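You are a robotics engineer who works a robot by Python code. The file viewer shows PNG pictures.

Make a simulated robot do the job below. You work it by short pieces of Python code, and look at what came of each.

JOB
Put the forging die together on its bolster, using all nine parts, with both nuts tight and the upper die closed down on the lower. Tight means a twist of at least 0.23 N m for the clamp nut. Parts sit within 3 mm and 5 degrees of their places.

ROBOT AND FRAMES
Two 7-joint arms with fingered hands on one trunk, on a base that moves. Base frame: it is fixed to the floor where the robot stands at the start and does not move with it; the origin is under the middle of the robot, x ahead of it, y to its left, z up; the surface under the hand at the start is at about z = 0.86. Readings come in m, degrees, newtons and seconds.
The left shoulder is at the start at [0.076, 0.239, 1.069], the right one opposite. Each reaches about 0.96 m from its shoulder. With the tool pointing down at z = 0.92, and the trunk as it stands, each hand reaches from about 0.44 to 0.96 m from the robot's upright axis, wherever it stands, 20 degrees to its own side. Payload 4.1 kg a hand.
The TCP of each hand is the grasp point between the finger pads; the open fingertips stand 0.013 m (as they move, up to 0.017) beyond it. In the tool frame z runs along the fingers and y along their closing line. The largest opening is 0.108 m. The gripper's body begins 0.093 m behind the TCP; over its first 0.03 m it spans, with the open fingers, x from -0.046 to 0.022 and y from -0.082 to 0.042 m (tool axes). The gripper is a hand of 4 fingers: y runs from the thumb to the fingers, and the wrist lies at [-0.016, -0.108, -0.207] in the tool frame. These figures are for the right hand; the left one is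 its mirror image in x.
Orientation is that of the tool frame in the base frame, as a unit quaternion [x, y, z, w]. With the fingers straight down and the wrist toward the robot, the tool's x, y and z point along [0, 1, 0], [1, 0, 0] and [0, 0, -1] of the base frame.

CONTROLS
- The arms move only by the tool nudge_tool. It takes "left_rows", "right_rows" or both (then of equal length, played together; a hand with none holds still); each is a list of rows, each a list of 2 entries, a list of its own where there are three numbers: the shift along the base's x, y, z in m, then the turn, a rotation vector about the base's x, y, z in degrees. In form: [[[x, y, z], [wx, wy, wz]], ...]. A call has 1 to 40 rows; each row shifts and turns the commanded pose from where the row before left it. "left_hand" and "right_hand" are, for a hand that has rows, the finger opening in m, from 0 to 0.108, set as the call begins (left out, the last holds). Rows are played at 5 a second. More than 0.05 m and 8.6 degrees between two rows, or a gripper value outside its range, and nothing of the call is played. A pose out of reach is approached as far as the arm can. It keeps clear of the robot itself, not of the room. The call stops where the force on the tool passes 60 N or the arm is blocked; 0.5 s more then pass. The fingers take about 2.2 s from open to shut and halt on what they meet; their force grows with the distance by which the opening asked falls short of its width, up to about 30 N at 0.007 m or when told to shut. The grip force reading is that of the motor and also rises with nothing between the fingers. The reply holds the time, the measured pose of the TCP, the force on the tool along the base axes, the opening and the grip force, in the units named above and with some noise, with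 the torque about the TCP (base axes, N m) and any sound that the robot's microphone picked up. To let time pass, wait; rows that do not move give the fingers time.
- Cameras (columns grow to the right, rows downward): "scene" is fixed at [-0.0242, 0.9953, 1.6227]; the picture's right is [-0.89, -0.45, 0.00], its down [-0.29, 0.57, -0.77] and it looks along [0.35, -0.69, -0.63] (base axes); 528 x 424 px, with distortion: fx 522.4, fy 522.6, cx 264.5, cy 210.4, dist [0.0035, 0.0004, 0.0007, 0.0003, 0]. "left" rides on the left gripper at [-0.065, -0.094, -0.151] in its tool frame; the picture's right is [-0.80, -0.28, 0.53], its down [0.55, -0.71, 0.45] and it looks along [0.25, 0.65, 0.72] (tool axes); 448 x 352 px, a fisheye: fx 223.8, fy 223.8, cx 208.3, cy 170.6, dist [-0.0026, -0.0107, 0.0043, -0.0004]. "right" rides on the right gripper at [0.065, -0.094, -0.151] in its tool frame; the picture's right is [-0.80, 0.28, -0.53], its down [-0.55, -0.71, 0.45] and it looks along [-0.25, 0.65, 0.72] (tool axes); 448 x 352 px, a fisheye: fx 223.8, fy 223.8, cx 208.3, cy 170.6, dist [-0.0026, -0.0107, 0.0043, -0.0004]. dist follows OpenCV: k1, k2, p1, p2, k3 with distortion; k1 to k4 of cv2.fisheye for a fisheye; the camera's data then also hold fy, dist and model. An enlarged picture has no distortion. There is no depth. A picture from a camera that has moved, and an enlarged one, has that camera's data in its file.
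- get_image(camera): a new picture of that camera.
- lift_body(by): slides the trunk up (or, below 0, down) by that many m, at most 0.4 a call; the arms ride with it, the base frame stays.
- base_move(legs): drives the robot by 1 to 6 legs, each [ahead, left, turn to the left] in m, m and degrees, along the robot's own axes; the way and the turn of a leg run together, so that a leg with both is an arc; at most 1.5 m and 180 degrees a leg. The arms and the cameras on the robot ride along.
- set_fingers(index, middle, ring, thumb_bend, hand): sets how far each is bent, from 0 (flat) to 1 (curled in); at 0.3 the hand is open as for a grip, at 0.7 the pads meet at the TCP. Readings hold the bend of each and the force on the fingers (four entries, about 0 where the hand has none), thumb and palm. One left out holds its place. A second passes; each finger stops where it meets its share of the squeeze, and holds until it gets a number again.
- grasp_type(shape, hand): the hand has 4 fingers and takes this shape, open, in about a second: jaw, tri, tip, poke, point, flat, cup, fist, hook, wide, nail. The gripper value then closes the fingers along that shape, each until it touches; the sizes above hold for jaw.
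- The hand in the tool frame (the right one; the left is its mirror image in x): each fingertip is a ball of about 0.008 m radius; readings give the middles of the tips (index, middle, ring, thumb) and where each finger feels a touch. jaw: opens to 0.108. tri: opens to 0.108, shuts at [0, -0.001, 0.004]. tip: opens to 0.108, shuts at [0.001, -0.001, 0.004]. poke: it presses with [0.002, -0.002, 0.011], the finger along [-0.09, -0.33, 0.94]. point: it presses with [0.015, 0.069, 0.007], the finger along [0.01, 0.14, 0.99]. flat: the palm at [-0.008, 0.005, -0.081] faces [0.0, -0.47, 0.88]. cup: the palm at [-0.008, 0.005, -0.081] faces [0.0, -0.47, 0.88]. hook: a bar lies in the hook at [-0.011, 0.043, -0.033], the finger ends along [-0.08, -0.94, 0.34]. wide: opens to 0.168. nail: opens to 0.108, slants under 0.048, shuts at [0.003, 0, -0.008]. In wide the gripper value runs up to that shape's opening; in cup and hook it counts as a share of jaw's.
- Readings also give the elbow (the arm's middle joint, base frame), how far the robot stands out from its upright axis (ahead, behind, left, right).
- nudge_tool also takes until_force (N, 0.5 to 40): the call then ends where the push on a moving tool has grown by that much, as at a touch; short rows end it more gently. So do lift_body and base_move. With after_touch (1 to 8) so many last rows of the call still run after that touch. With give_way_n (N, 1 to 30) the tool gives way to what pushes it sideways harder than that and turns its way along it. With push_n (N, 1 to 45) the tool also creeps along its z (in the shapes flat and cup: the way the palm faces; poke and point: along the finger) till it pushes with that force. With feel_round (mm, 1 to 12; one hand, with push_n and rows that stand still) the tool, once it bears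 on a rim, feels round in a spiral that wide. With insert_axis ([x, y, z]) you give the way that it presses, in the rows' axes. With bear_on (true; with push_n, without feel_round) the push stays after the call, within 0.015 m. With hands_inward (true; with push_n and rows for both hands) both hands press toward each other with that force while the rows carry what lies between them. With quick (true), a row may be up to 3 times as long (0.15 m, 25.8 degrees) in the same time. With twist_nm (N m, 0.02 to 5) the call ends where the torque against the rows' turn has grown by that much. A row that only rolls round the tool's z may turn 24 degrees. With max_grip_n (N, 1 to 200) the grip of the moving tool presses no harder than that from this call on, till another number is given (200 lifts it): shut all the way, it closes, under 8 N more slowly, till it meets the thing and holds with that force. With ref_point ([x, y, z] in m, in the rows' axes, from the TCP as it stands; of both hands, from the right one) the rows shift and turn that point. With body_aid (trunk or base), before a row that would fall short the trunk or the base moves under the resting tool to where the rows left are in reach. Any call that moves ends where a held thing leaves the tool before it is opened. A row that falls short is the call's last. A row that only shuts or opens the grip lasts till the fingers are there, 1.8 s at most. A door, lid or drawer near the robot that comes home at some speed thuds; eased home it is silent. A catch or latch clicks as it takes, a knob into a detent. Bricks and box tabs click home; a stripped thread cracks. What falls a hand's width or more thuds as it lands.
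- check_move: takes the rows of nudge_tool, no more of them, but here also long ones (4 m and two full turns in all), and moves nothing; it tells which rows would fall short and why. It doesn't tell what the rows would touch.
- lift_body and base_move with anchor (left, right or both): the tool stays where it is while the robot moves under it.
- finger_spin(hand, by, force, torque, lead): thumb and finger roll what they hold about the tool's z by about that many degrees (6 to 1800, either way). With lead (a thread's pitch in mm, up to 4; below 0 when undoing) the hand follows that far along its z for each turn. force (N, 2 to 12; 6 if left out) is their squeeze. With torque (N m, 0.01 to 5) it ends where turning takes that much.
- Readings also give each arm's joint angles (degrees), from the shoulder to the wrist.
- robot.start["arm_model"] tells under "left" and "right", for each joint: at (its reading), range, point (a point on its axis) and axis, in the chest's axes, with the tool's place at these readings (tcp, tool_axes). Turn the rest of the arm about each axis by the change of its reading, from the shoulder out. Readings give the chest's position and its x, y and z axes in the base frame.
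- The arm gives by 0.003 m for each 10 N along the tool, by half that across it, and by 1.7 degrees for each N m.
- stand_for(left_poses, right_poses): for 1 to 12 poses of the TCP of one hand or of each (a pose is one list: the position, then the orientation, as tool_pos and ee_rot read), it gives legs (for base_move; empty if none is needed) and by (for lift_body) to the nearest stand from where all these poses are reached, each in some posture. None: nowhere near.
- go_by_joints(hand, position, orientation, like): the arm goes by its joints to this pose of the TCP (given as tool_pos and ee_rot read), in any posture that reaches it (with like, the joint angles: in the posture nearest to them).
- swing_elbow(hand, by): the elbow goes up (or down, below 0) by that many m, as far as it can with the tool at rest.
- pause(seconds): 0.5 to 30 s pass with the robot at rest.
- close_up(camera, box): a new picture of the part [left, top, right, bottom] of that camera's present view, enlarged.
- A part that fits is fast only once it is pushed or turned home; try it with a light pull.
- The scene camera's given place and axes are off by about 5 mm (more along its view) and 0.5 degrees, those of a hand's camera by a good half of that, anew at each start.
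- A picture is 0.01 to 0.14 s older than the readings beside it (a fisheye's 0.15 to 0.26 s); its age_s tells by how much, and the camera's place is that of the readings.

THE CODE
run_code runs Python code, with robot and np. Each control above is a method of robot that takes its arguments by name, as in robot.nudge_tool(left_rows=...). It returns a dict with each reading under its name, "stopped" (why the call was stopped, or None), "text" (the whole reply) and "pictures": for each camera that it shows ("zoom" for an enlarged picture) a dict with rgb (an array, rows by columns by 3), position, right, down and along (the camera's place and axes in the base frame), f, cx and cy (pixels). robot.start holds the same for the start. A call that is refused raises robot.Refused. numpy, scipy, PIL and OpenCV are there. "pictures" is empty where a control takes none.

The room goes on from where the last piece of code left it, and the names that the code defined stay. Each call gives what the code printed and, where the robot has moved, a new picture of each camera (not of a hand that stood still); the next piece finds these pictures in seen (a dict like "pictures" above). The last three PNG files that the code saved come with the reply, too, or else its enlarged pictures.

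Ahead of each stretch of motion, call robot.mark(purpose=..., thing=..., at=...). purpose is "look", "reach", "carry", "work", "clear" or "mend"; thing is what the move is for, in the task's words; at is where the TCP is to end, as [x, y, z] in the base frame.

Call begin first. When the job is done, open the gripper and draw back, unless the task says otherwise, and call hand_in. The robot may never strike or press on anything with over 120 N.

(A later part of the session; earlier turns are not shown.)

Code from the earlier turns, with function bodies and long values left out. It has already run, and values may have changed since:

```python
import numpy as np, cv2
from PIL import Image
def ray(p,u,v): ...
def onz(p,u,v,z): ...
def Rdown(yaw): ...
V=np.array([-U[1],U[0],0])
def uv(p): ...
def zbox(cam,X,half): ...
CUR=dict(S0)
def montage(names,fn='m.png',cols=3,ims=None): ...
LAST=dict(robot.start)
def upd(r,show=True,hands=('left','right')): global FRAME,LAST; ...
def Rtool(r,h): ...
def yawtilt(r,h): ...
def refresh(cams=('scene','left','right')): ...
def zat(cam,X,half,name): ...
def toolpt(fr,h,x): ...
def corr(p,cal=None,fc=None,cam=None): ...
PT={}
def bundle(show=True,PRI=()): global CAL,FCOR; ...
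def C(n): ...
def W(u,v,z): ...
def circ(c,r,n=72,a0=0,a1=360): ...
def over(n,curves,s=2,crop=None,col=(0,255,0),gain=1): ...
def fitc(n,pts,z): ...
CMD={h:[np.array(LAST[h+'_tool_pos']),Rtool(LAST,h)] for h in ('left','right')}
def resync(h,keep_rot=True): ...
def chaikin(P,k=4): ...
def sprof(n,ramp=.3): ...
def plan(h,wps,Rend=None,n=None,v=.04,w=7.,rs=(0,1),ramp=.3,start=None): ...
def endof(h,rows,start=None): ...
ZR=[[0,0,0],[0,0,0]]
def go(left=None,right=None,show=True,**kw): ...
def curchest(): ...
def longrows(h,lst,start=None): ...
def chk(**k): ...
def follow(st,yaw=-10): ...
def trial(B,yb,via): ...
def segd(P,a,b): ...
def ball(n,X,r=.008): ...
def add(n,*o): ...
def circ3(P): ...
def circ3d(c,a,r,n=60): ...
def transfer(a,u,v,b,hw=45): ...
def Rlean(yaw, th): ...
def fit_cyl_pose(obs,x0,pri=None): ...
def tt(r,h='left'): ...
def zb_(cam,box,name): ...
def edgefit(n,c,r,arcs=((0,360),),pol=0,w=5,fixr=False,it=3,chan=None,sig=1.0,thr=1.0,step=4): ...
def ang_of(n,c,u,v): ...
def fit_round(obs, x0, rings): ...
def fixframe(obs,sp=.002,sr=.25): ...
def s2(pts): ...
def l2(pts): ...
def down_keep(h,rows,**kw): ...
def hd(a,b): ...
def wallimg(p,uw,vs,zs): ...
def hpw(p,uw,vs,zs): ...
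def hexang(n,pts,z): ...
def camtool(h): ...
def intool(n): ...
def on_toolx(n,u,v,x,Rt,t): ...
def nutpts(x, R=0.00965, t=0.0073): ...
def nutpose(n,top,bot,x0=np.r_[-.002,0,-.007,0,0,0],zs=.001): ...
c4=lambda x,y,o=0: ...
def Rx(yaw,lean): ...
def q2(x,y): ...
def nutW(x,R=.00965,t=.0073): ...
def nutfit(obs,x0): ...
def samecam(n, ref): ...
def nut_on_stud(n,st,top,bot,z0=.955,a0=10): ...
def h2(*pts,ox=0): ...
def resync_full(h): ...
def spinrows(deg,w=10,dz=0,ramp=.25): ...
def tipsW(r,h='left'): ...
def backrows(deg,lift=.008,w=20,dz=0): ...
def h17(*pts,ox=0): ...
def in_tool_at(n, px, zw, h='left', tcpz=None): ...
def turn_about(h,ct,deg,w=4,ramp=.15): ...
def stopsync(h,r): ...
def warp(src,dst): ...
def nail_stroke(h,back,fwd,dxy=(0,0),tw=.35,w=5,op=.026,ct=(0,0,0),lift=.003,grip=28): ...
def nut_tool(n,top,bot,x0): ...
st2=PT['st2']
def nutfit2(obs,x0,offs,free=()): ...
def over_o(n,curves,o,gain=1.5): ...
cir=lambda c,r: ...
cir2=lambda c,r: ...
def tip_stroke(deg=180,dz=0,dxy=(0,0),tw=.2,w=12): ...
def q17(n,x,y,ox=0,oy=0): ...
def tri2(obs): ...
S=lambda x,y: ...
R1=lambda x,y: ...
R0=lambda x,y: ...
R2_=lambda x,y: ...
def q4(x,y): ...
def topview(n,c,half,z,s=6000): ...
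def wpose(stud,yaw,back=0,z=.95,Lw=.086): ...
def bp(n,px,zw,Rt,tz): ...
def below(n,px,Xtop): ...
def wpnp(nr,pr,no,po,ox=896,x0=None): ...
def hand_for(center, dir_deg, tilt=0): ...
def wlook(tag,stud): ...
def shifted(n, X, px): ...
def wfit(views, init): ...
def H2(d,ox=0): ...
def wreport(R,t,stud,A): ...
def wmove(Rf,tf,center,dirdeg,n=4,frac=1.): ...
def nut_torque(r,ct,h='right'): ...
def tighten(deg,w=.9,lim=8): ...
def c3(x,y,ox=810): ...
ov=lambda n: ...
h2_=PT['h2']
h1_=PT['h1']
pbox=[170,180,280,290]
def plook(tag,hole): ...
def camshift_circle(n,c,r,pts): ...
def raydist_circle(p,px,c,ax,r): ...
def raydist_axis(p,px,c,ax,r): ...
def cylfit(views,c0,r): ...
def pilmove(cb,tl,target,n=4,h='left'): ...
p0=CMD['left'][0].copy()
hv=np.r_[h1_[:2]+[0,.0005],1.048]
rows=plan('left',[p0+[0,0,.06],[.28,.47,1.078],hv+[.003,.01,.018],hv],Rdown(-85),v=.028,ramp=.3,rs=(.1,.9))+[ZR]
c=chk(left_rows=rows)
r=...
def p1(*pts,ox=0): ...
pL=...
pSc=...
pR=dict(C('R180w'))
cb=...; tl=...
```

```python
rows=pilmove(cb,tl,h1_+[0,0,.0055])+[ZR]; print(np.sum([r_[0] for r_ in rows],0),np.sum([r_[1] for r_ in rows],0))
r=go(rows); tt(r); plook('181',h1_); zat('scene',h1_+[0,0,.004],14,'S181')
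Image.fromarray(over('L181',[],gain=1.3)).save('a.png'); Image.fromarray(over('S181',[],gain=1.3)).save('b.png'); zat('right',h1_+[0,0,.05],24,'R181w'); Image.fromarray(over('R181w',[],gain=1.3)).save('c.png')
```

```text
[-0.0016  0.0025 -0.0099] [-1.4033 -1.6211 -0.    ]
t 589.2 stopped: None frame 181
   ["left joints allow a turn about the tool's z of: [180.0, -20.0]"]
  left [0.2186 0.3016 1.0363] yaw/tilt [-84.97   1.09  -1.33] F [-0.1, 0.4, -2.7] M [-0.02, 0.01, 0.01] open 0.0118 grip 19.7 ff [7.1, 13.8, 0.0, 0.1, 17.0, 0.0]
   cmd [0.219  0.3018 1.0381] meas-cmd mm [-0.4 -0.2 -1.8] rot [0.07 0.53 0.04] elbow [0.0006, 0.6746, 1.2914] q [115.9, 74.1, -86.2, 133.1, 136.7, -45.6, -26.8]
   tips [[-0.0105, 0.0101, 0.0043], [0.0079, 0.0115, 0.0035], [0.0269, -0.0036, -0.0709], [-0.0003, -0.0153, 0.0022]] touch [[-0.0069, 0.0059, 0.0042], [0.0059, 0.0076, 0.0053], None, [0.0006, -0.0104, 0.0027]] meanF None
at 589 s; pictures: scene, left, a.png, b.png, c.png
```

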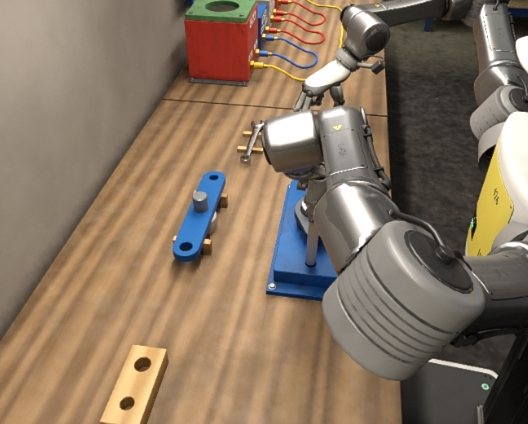

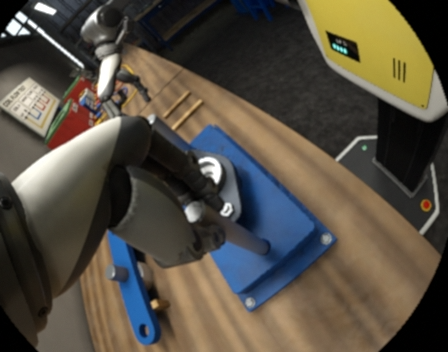

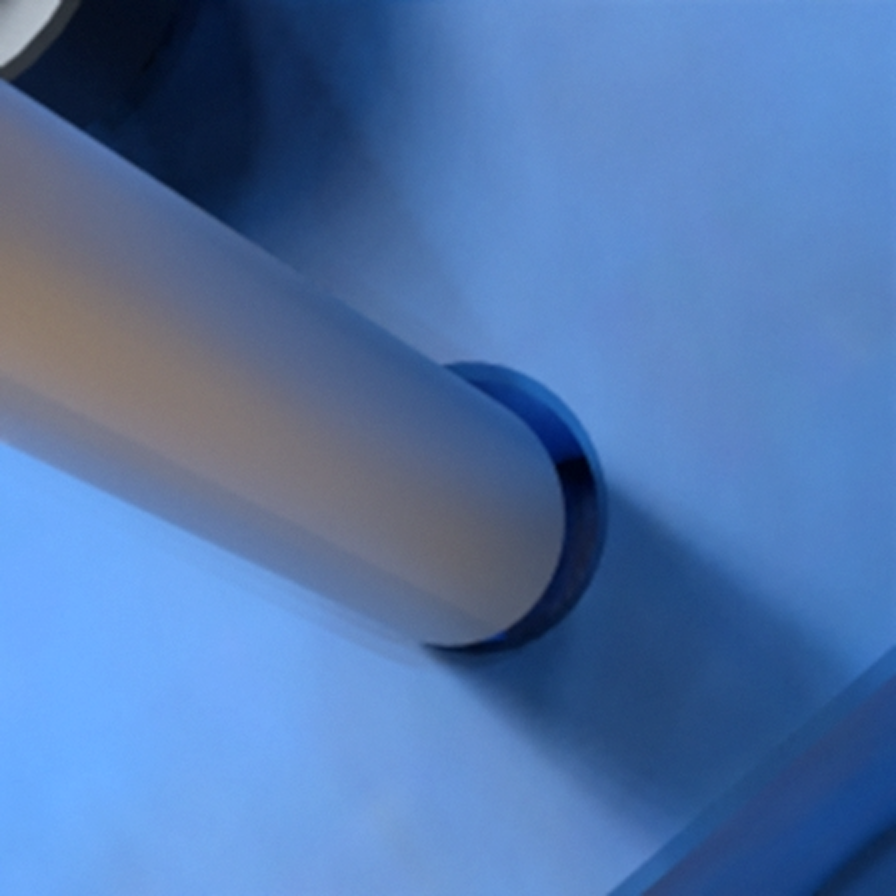

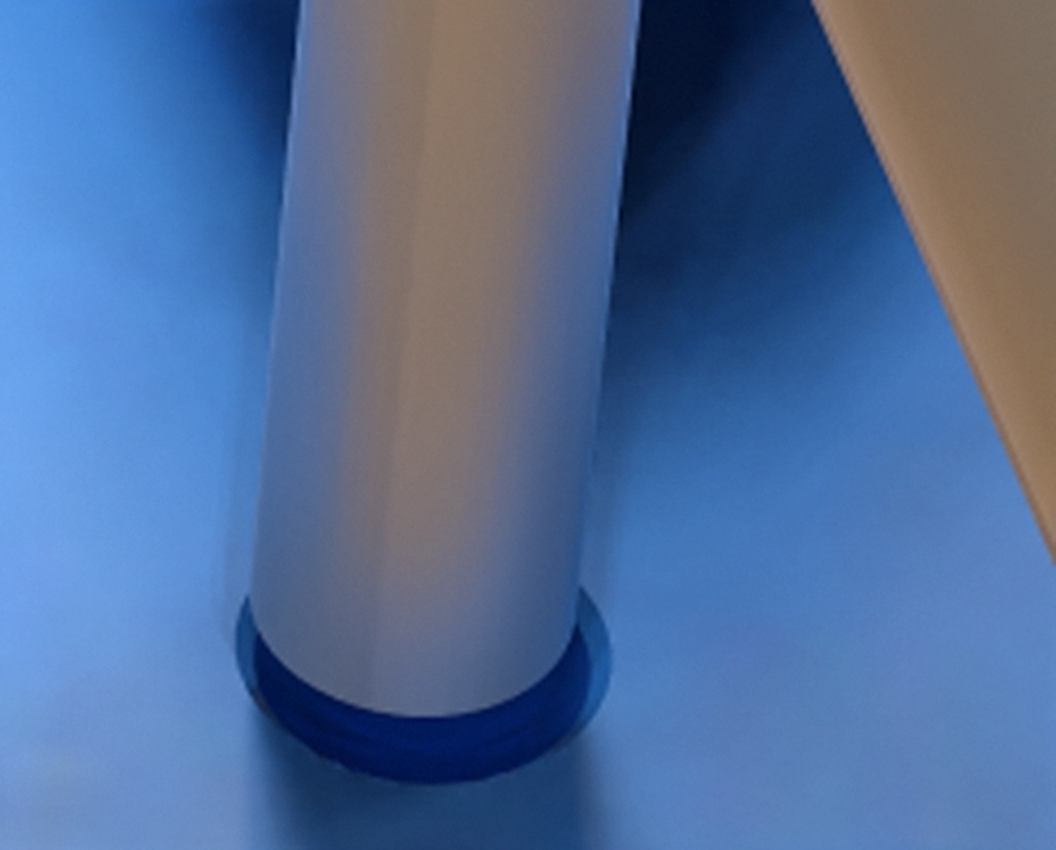

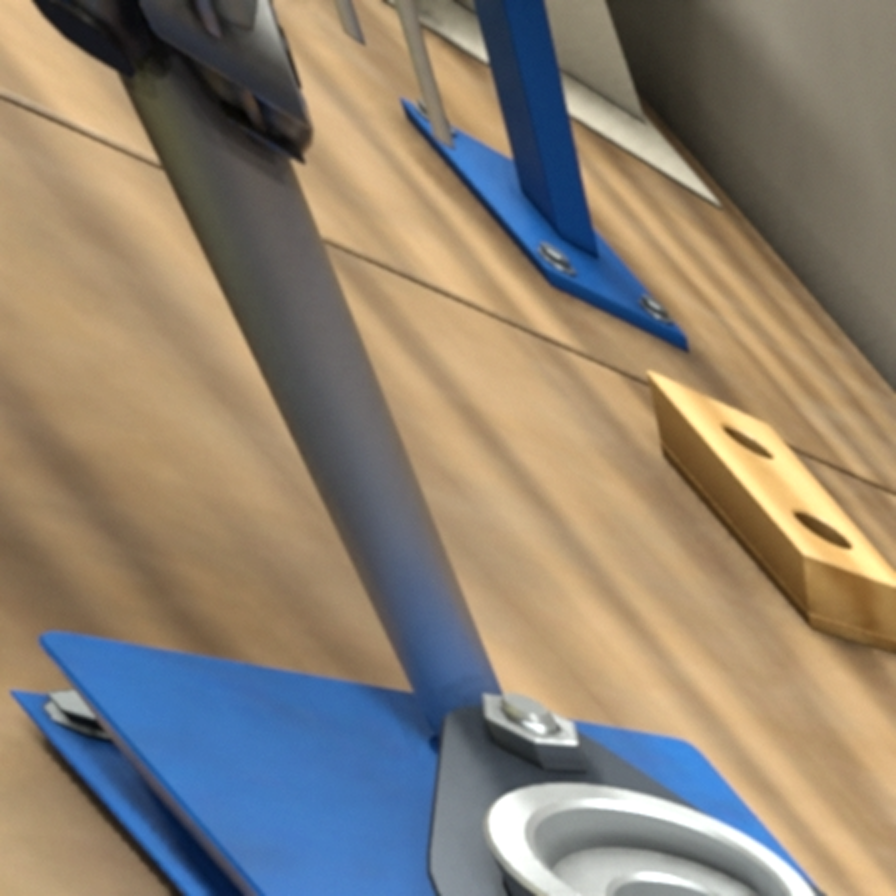

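```python
pL=camshift_circle('L181',h1_,.0116,h2((450,364),(490,364),(540,385),(580,425),(603,475),(606,520),(595,572),(565,618),(520,648),(480,655),(430,647)))
pSc=camshift_circle('S181',h1_,.0116,h2((248,597),(235,640),(245,686),(275,727),(340,768),(430,785),(520,770),(580,728),(607,685),(611,650),(600,610),(583,586)))
pR=dict(C('R181w')); pR['position']=np.array(pR['position'])+shifted('R181w',st2,h2((527,712))[0])
cb,tl=cylfit([(pL,h2((525,420),(552,460),(565,510),(558,565),(533,607),(495,637),(450,647)),h2((20,90),(100,140),(230,228),(445,367),(0,440),(180,526),(330,596))),
              (pSc,h2((258,630),(290,675),(350,705),(420,718),(490,708),(545,677),(572,635)),h2((300,0),(276,300),(252,580),(640,0),(610,300),(581,580))),
              (pR,[],h2((163,168),(290,430),(410,685),(323,240),(410,465),(497,685)))],h1_+[0,0,.005],.01)
print('foot - hole mm',((cb-h1_)*1000).round(1),'tilt deg',np.degrees(tl).round(2))
if np.linalg.norm((cb-h1_)[:2])<.003 and np.abs(np.degrees(tl)).max()<1.3:
    z0=LAST['left_tool_pos'][2]
    rows=pilmove(cb,tl,np.r_[h1_[:2],cb[2]-.0012],n=2)+[[[0,0,-.0015],[0,0,0]]]*4+[[[0,0,-.004],[0,0,0]]]*10
    r=down_keep('left',rows,until_force=7)
    print('foot z',cb[2]-.0015-(z0-LAST['left_tool_pos'][2]))
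    plook('182',h1_)
    montage(['L182w','S182'],'a.png',2)
```

```text
L181 shift [0.9 0.3] res [0.3 0.5 0.6 0.6 0.5 0.5 0.6 0.  0.1 0.7 0.7]
S181 shift [0.1 0.1] res [1.6 0.8 0.4 0.3 0.8 0.7 0.1 1.6 0.9 0.3 0.5 0.4]
res [-0.09 -0.22 -0.2  -0.1  -0.07  0.1   0.16 -0.    0.09 -0.14 -0.16  0.04 -0.02 -0.19 -0.11  0.14 -0.02  0.04  0.03  0.03  0.02 -0.08 -0.19 -0.21  0.05  0.12
  0.13 -0.22 -0.67 -0.55 -0.08 -0.39 -0.37]
foot - hole mm [0.4 1.5 5.2] tilt deg [-0.46 -0.58]
t 592.7 stopped: stopped in row 15 (left hand): the force on the tool changed by as much as was asked; the commanded pose now lies on the row's line, as far along as the tool got frame 182
   ["left joints allow a turn about the tool's z of: [190.0, -20.0]", "stopped in row 15 (left hand): the force on the tool changed by as much as was asked; the commanded pose now lies on the row's line, as far along as the tool got"]
  left [0.2194 0.2999 1.003 ] yaw/tilt [-85.08   0.66  -1.92] F [0.4, -0.7, -2.4] M [0.03, 0.02, 0.01] open 0.0129 grip 19.5 ff [6.9, 11.8, 0.0, 0.1, 16.5, 0.1]
   cmd [0.2196 0.3015 0.9909] meas-cmd mm [-0.2 -1.6 12.1] rot [ 0.06  0.5  -0.09] elbow [0.0082, 0.6753, 1.2789] q [112.9, 73.5, -89.0, 135.5, 132.4, -41.2, -26.7]
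   tips [[-0.0105, 0.0101, 0.0043], [0.0094, 0.011, 0.0032], [0.0269, -0.0036, -0.0709], [-0.0003, -0.0153, 0.0022]] touch [[-0.0061, 0.0066, 0.0042], [0.0054, 0.0078, 0.0036], None, [0.0006, -0.0103, 0.0012]] meanF None
foot z 0.8751074373190028
at 593 s; pictures: scene, left, a.png
```

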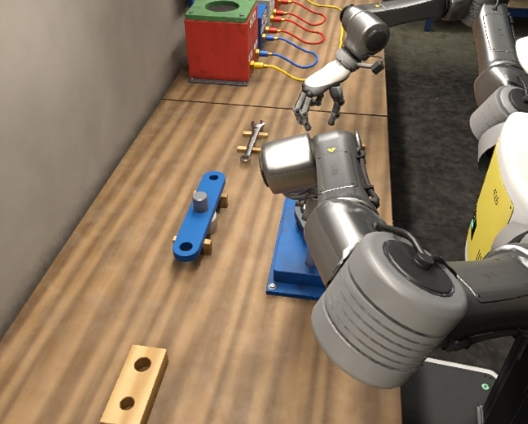

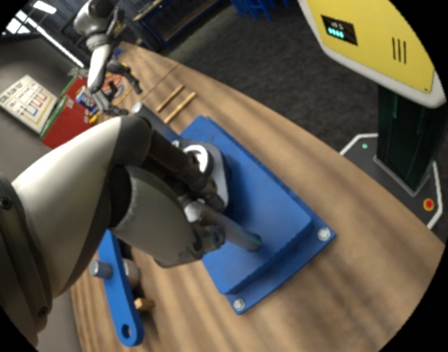

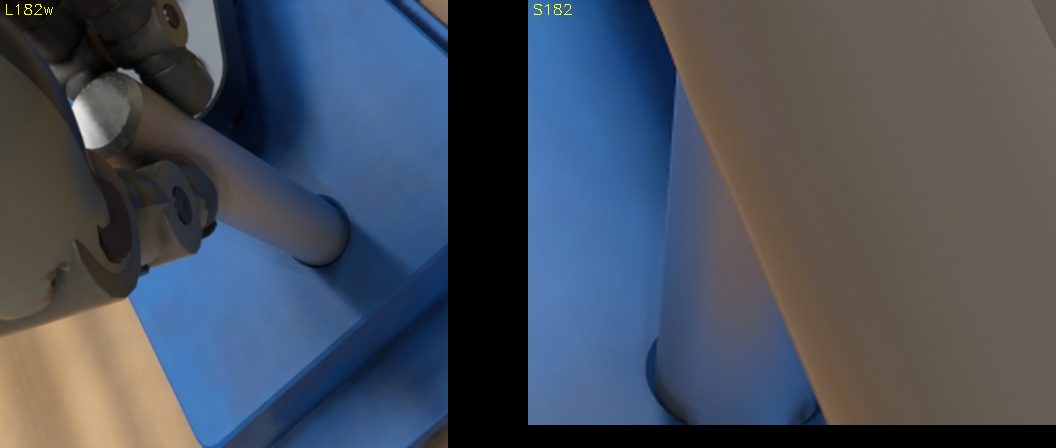

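```python
UD=PT['shank'].copy(); 
zat('right',np.r_[UD[:2],.9],28,'R182u'); zat('scene',np.r_[UD[:2],.9],55,'S182u')
Image.fromarray(over('R182u',[],gain=1.3)).save('a.png'); Image.fromarray(over('S182u',[],gain=1.2)).save('b.png')
nm=['L16shank','L27shank','R57shank','L16upL','L27upL','R49upR']; montage(nm,'c.png',3)
```

```text
at 593 s; pictures: a.png, b.png, c.png
```

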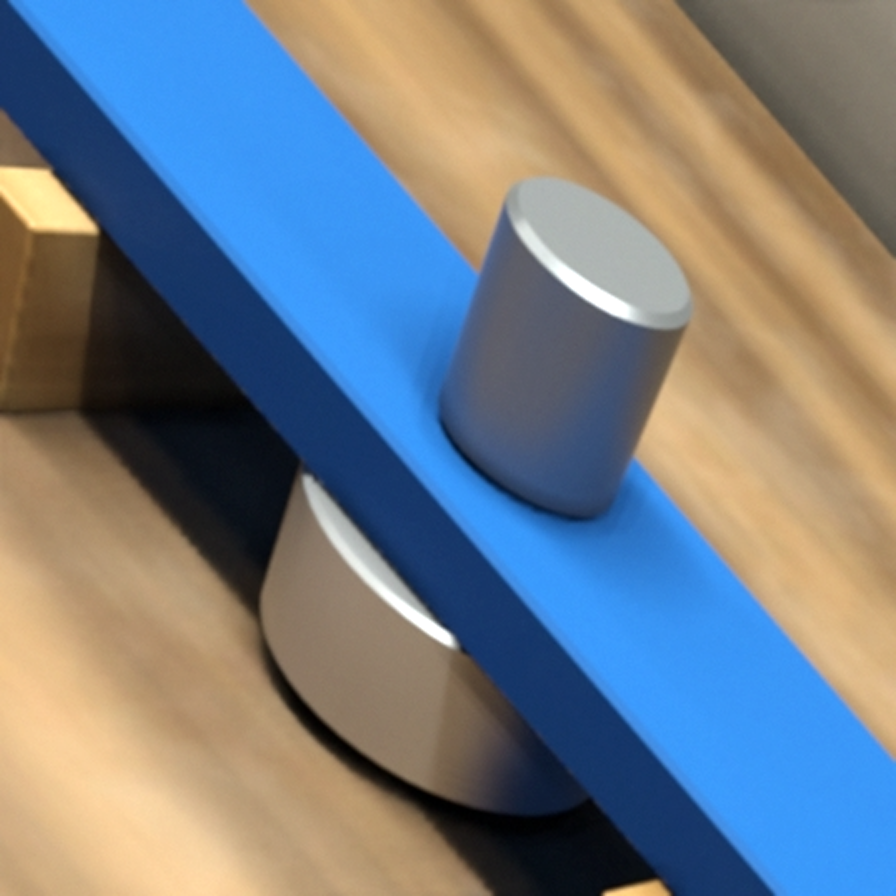

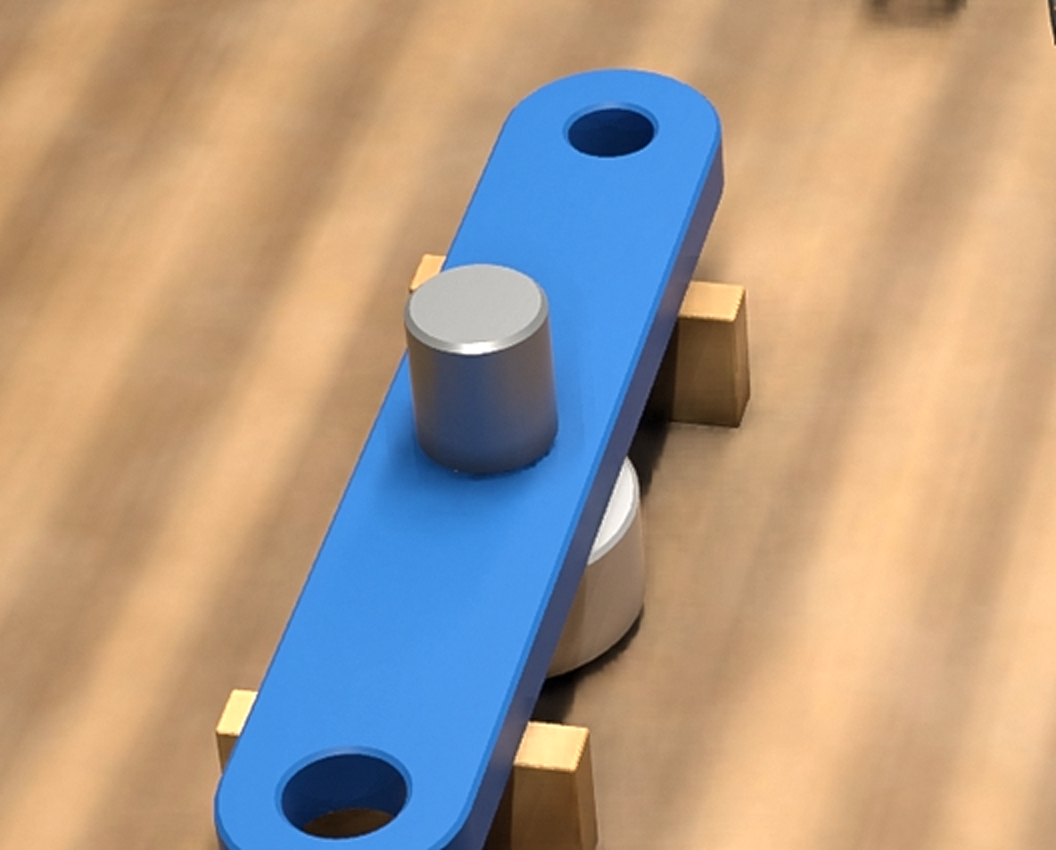

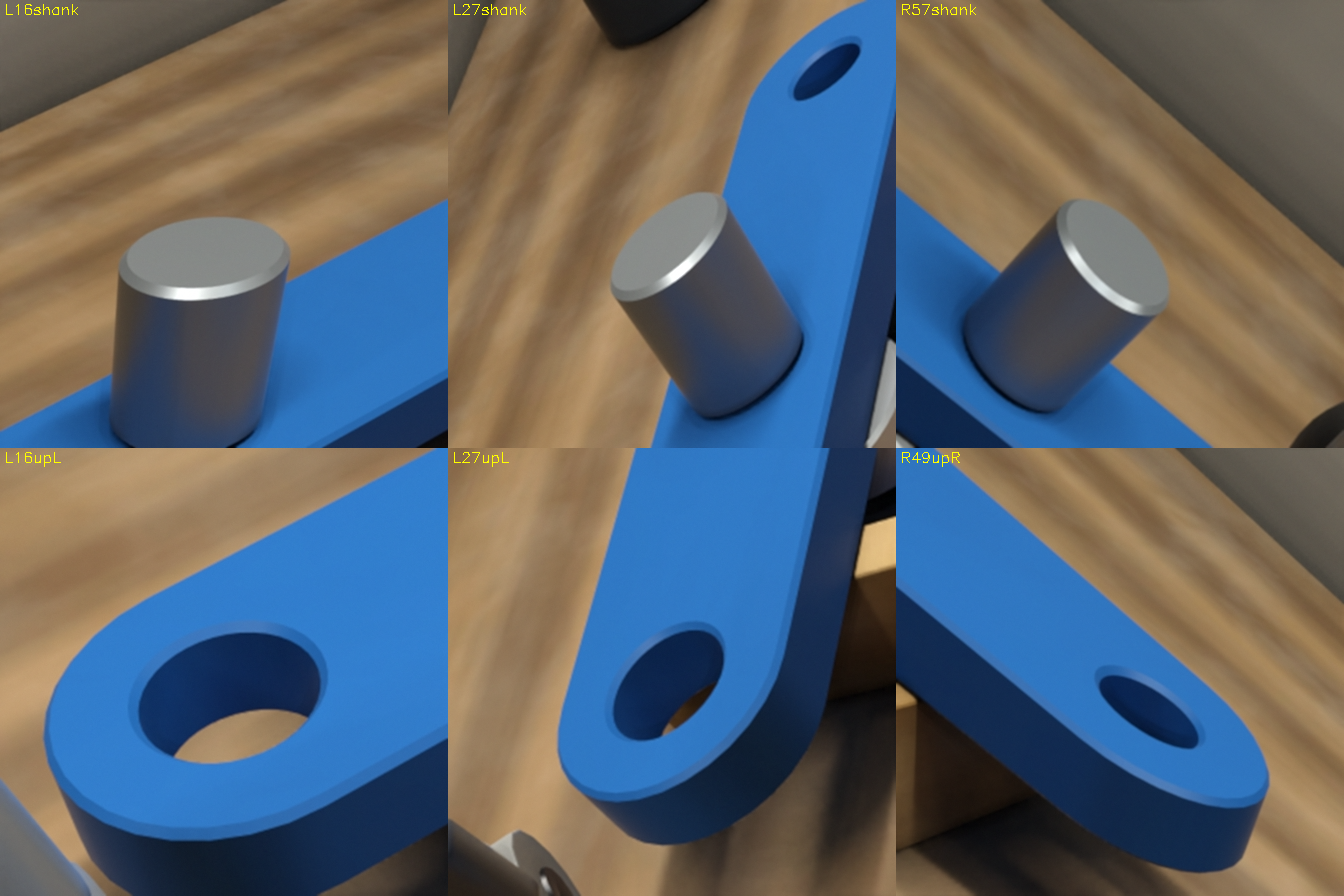

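```python
pc=C('S182u'); ztop=.9127
for nm_,px in [('near1',(700,228)),('near2',(470,805)),('far1',(490,160)),('far2',(262,690))]: print(nm_,uv(onz(pc,*h2(px)[0],ztop-.001)).round(4))
print('holes',uv(PT['upL']).round(4),uv(PT['upR']).round(4),'shank',uv(UD).round(4),'span',np.linalg.norm(PT['upL']-PT['upR']),np.linalg.norm(h1_-h2_))
pr_=C('R182u')
def zat_u(p,px,u0):
    o,d=ray(p,*px); ou,du=uv(o),uv(o+d)-uv(o); return ou+du*(u0-ou[0])/du[0]
uc=uv(UD)[0]
for px in ((130,135),(400,460),(97,228),(700,820),(655,880)): print(px,zat_u(pr_,h2(px)[0],uc-.026).round(4))
Image.fromarray(over('R182u',[cir2(np.r_[UD[:2],z],.033)[::9] for z in (.892,.866)],gain=1.3)).save('a.png')
gU=np.r_[UD[:2]-.0045*np.array(V[:2]),.9075]; BC2=(h1_+h2_)/2
seq=[(CMD['left'][0]+[0,0,.06],-85),(np.r_[gU[:2],1.02],17.6),(gU,17.6),(np.r_[gU[:2],.96],17.6),(np.r_[.44,.24,1.07],-50),(np.r_[.33,.21,1.075],-120),(np.r_[BC2[:2],1.07],-162.4),(np.r_[BC2[:2],.99],-162.4)]
print(chk(left_rows=longrows('left',seq,None)))
```

```text
near1 [0.5206 0.0136 0.9117]
near2 [0.5238 0.217  0.9117]
far1 [ 0.5769 -0.0053  0.9117]
far2 [0.5765 0.1894 0.9117]
holes [0.55   0.2184 0.9127] [ 0.5502 -0.0208  0.9127] shank [0.5498 0.0992 0.9499] span 0.2392425083931181 0.2392291771031099
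(130, 135) [0.5238 0.1712 0.9113]
(400, 460) [0.5238 0.102  0.9101]
(97, 228) [0.5238 0.174  0.8936]
(700, 820) [0.5238 0.0246 0.9089]
(655, 880) [0.5238 0.0271 0.8936]
['every row is in reach']
at 593 s; pictures: scene, a.png
```

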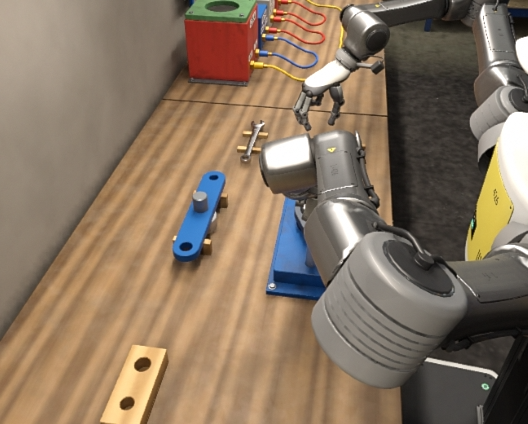

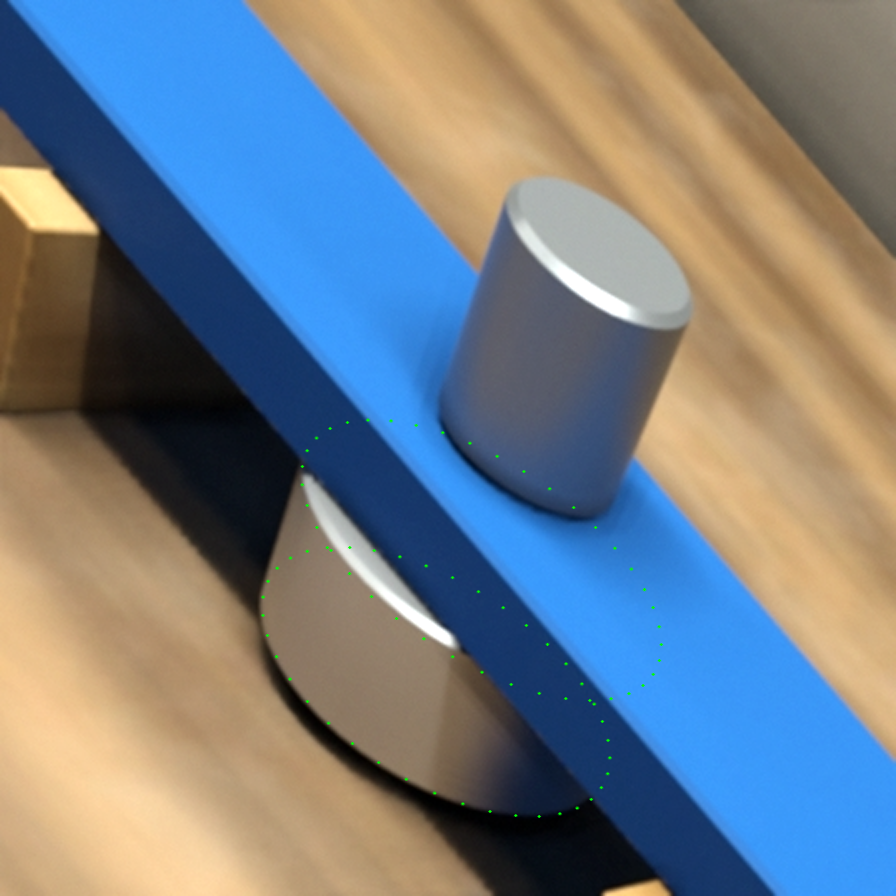

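```python
refresh()
Image.fromarray(cv2.resize(CUR['scene']['rgb'],None,fx=2,fy=2,interpolation=cv2.INTER_CUBIC)).save('a.png')
montage(['left','right'],'b.png',2,[cv2.resize(CUR[c]['rgb'],None,fx=2,fy=2,interpolation=cv2.INTER_CUBIC) for c in('left','right')])
print(LAST['text'])
print(gU, UD, BC2)
```

```text
t: 592.7
left_tool_pos: [0.2194, 0.2999, 1.003]
left_ee_rot: [0.999, 0.043, 0.005, 0.017]
left_wrist_force: [0.4, -0.7, -2.4]
left_moment: [0.03, 0.02, 0.01]
left_opening: 0.0129
left_grasp_force: 19.5
left_shape: tri
left_bend: [0.69, 0.68, 1.0, 0.63]
left_finger forces: [6.9, 11.8, 0.0, 0.1, 16.5, 0.1]
left_fingertips: [[-0.0105, 0.0101, 0.0043], [0.0094, 0.011, 0.0032], [0.0269, -0.0036, -0.0709], [-0.0003, -0.0153, 0.0022]]
left_touch: [[-0.0061, 0.0066, 0.0042], [0.0054, 0.0078, 0.0036], -, [0.0006, -0.0103, 0.0012]]
left_joint angles: [112.9, 73.5, -89.0, 135.5, 132.4, -41.2, -26.7]
left_elbow: [0.0082, 0.6753, 1.2789]
right_tool_pos: [0.3614, -0.0827, 0.9839]
right_ee_rot: [0.44, 0.898, -0.003, -0.005]
right_wrist_force: [0.3, -0.5, 0.4]
right_moment: [0.0, -0.01, 0.02]
right_opening: 0.0456
right_grasp_force: 0.0
right_shape: tri
right_bend: [0.54, 0.54, 0.95, 0.51]
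right_finger forces: [0.0, 0.1, 0.1, 0.0, 0.0, 0.0]
right_fingertips: [[0.0092, 0.03, 0.0034], [-0.0099, 0.0301, 0.0035], [-0.0263, -0.0073, -0.0598], [-0.0026, -0.0311, 0.0015]]
right_joint angles: [111.6, 106.1, -106.5, 121.1, -78.0, 48.7, -170.3]
right_elbow: [0.0779, -0.4198, 1.2205]
left joints allow a turn about the tool's z of: [190.0, -20.0]
trunk travel left (down, up): [-0.58, 0.36]
robot x, y, heading: [-0.1824, 0.1311, 13.1]
stands out: [0.552, 0.289, 0.566, 0.676]
chest position: [-0.1772, 0.1302, 1.0737]
chest axes: [[0.9747, 0.2234, -0.0032], [-0.2234, 0.9747, 0.0008], [0.0033, 0.0, 1.0]]
stopped in row 15 (left hand): the force on the tool changed by as much as was asked; the commanded pose now lies on the row's line, as far along as the tool got
[0.4954 0.2565 0.9075] [0.494  0.2608 0.9499] [0.2568 0.1847 0.9047]
at 593 s; pictures: a.png, b.png
```

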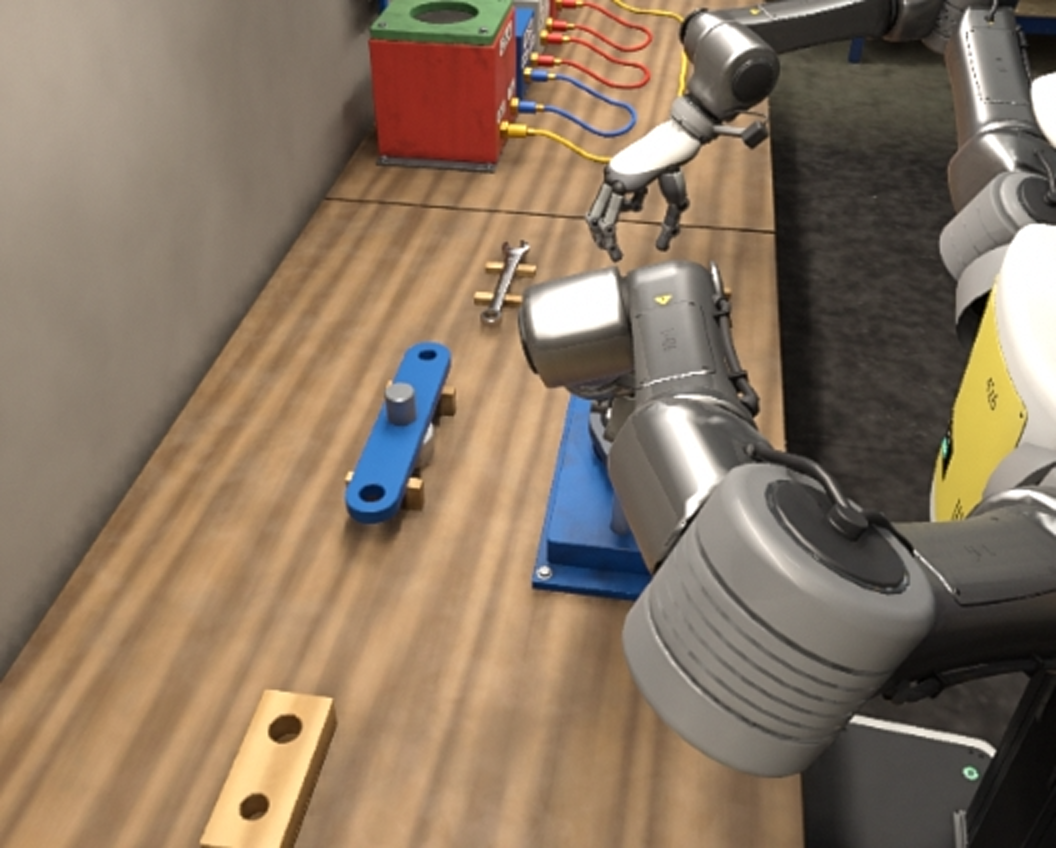

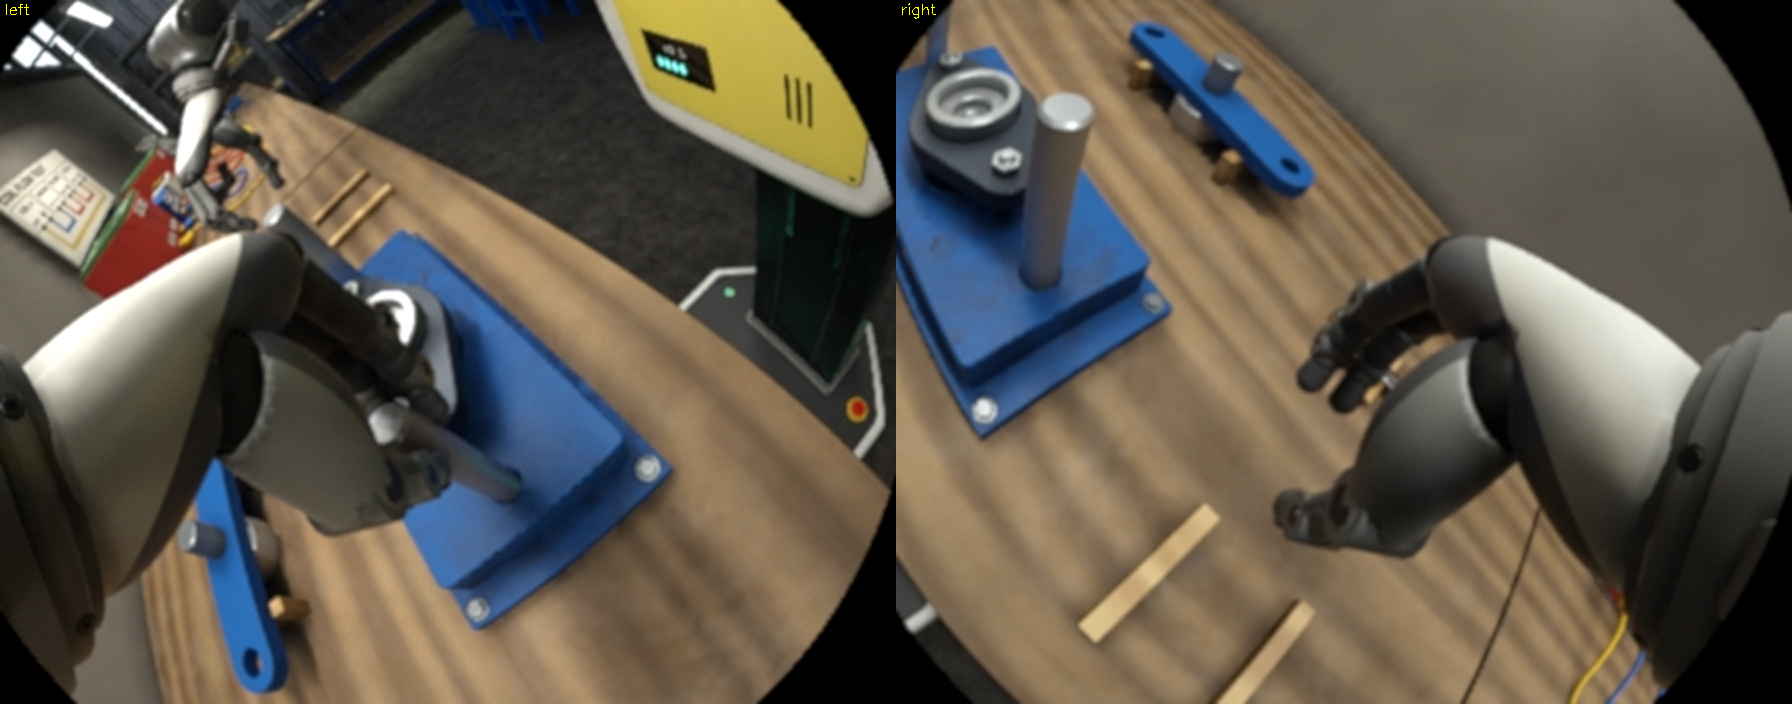

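```python
robot.mark(purpose='clear',thing='small guide pillar',at=[0.2196,0.3015,1.003])
r=upd(robot.grasp_type(shape='jaw',hand='left'),hands=('left',)); tt(r,'left')
refresh()
zat('left',h1_+[0,0,.07],50,'Lp'); zat('right',h1_+[0,0,.07],40,'Rp'); zat('scene',h1_+[0,0,.05],40,'Sp')
montage(['Lp','Rp','Sp'],'m.png',3)
print(chk(left_rows=longrows('left',[((0.2196,0.3015,1.06),-85),((0.36,0.29,1.06),-35),(np.r_[gU[:2],1.0],17.6),(gU,17.6)],None)))
```

```text
t 593.6 stopped: None frame 183
  left [0.2177 0.2992 1.    ] yaw/tilt [-85.08   0.77  -1.92] F [0.9, 0.5, -0.1] M [0.04, -0.03, 0.06] open 0.104 grip 0.1 ff [0.0, 0.1, 0.1, 0.0, 0.1, 0.0]
   tips [[-0.0084, 0.0562, 0.005], [0.0092, 0.0569, 0.0052], [0.0278, 0.0585, 0.0006], [0.007, -0.0571, 0.0031]] touch None meanF None
['every row is in reach']
at 594 s; pictures: scene, left, m.png
```

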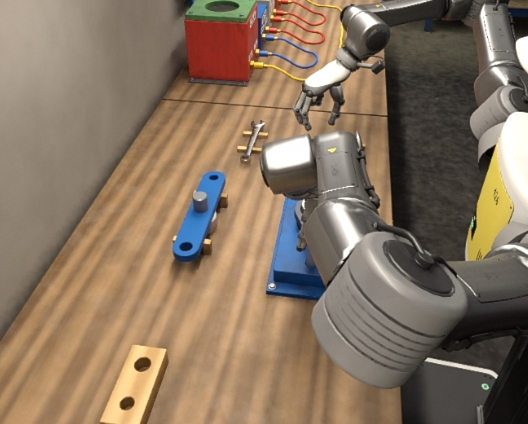

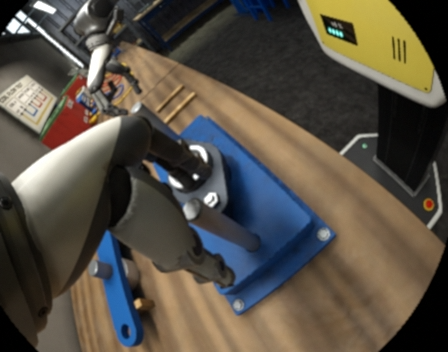

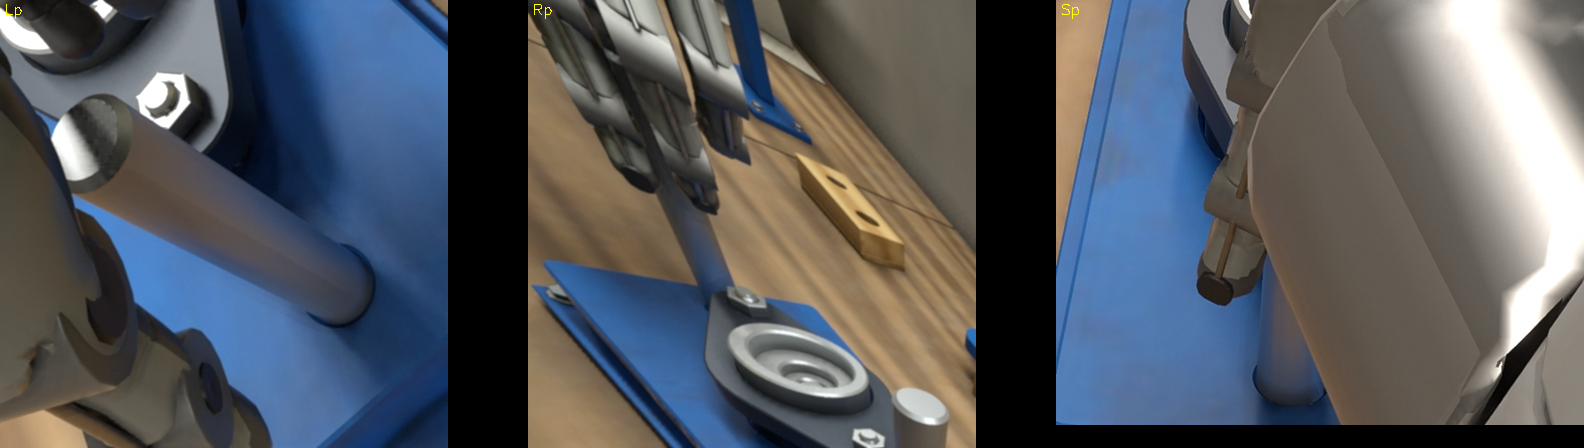

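```python
robot.mark(purpose='reach',thing='upper die',at=[float(x) for x in gU])
rows=plan('left',[(0.235,0.3015,1.062),(0.40,0.285,1.062),(gU[0],gU[1],1.03),(gU[0],gU[1],0.975)],17.6,v=.04,w=7.,rs=(0.12,0.9))
print(len(rows)); c=chk(left_rows=rows); print(c)
if c==['every row is in reach']:
    r=go(rows,None,left_hand=0.085,max_grip_n=200); tt(r,'left')
    refresh()
    zat('scene',h1_+[0,0,.07],50,'S1'); zat('scene',h2_+[0,0,.07],50,'S2'); zat('right',h1_+[0,0,.07],40,'R1'); zat('left',np.r_[UD[:2],.912],70,'LU'); zat('scene',np.r_[UD[:2],.93],50,'SU')
    montage(['S1','S2','R1','LU','SU'],'m.png',3)
```

```text
30
['every row is in reach']
t 600.0 stopped: None frame 184
   ["left joints allow a turn about the tool's z of: [140.0, -100.0]"]
  left [0.496  0.2545 0.9756] yaw/tilt [17.31  0.14 -0.39] F [0.2, -0.2, -0.9] M [0.05, 0.02, 0.0] open 0.0837 grip 0.0 ff [0.0, 0.1, 0.0, 0.1, 0.0, 0.0]
   cmd [0.4954 0.2565 0.975 ] meas-cmd mm [ 0.6 -2.   0.6] rot [-0.39 -0.14 -0.29] elbow [0.1403, 0.4194, 1.3543] q [131.9, 29.3, -126.0, 102.5, 85.6, -43.5, 105.0]
   tips [[-0.0094, 0.0508, 0.0034], [0.0095, 0.0504, 0.0038], [0.028, 0.0515, 0.0003], [0.0059, -0.0497, 0.0032]] touch None meanF None
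at 600 s; pictures: scene, left, m.png
```

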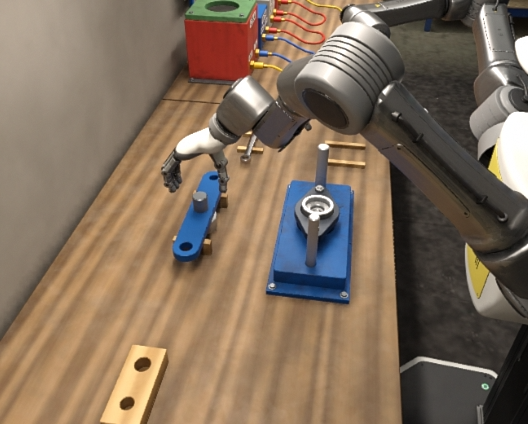

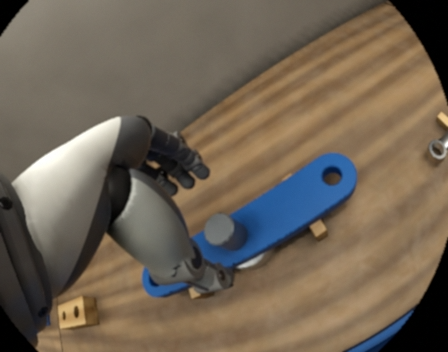

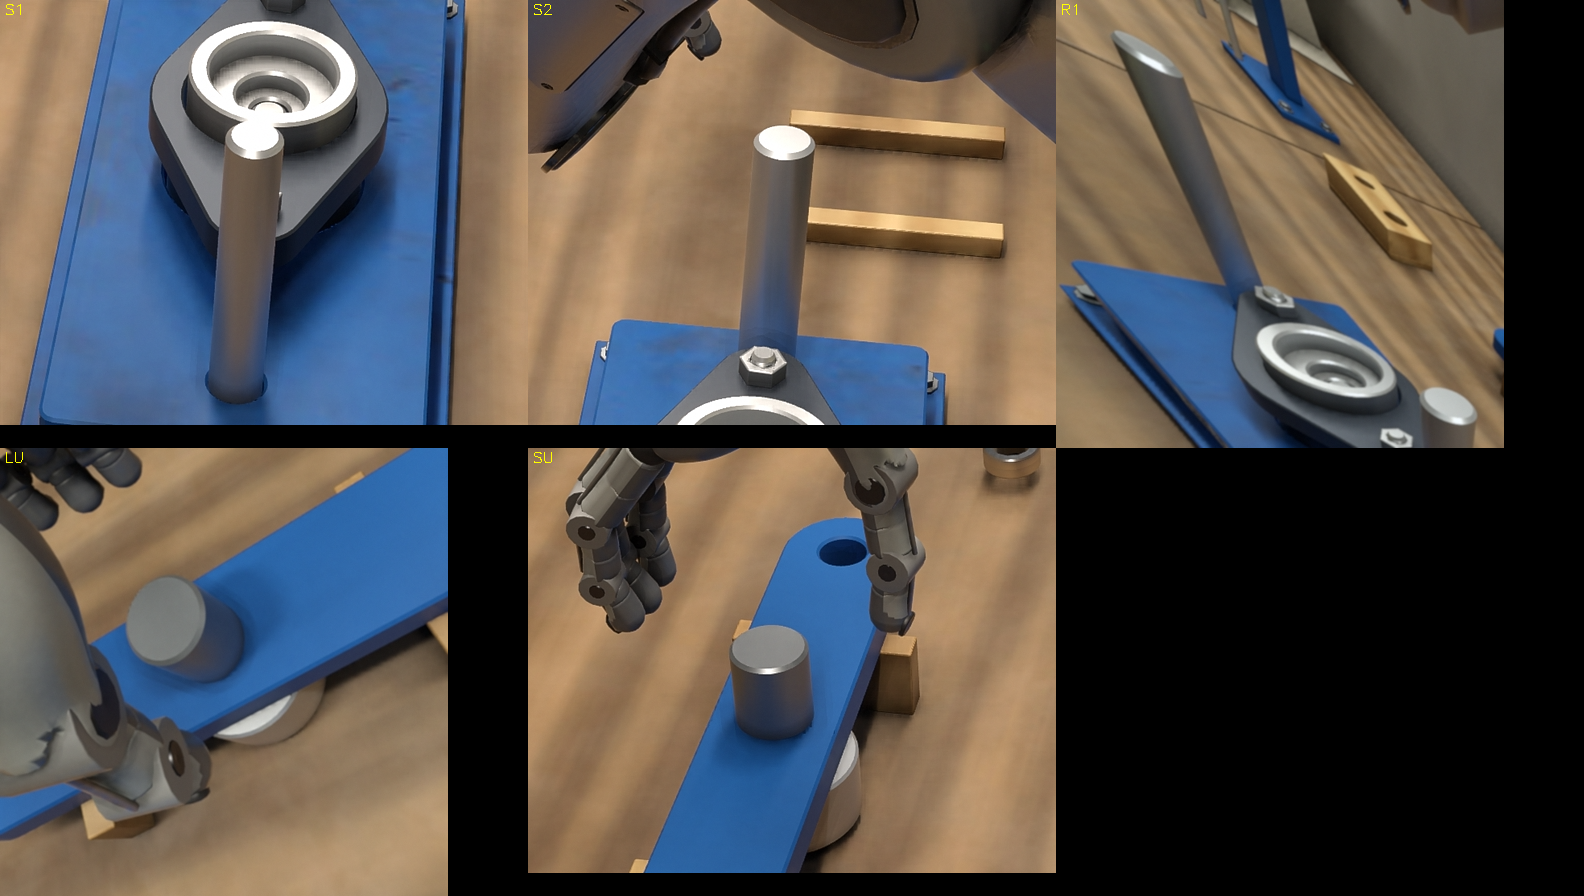

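```python
zat('scene',h1_+[0,0,.12],14,'St1'); zat('scene',h2_+[0,0,.12],14,'St2'); zat('scene',h1_,14,'Sb1')
zat('right',h1_+[0,0,.12],14,'Rt1'); zat('right',h2_+[0,0,.12],25,'Rt2'); zat('right',h2_,25,'Rb2')
T1=np.r_[h1_[:2],1.024]; T2=np.r_[h2_[:2],1.024]
cv=[cir(T1,.010),cir(T2,.0125),cir(h1_,.0115),cir(h2_,.014)]
montage(['St1','St2','Sb1','Rt1','Rt2','Rb2'],'m.png',3,[over(n,cv,s=1) for n in ['St1','St2','Sb1','Rt1','Rt2','Rb2']])
upL=np.array([0.4582,0.3745,0.9127]); upR=np.array([0.5307,0.1465,0.9127])
zat('left',upR,25,'LuR'); zat('left',np.r_[UD[:2],.93],35,'LuC'); zat('scene',upL,14,'SuL'); zat('scene',upR,14,'SuR')
cv=[cir(upL,.015),cir(upR,.0125),cir(UD,.0135),cir(np.r_[UD[:2],.9127],.015),cir(np.r_[UD[:2],.893],.033)]
montage(['LuR','LuC','SuL','SuR'],'n.png',2,[over(n,cv,s=2) for n in ['LuR','LuC','SuL','SuR']])
```

```text
at 600 s; pictures: m.png
```

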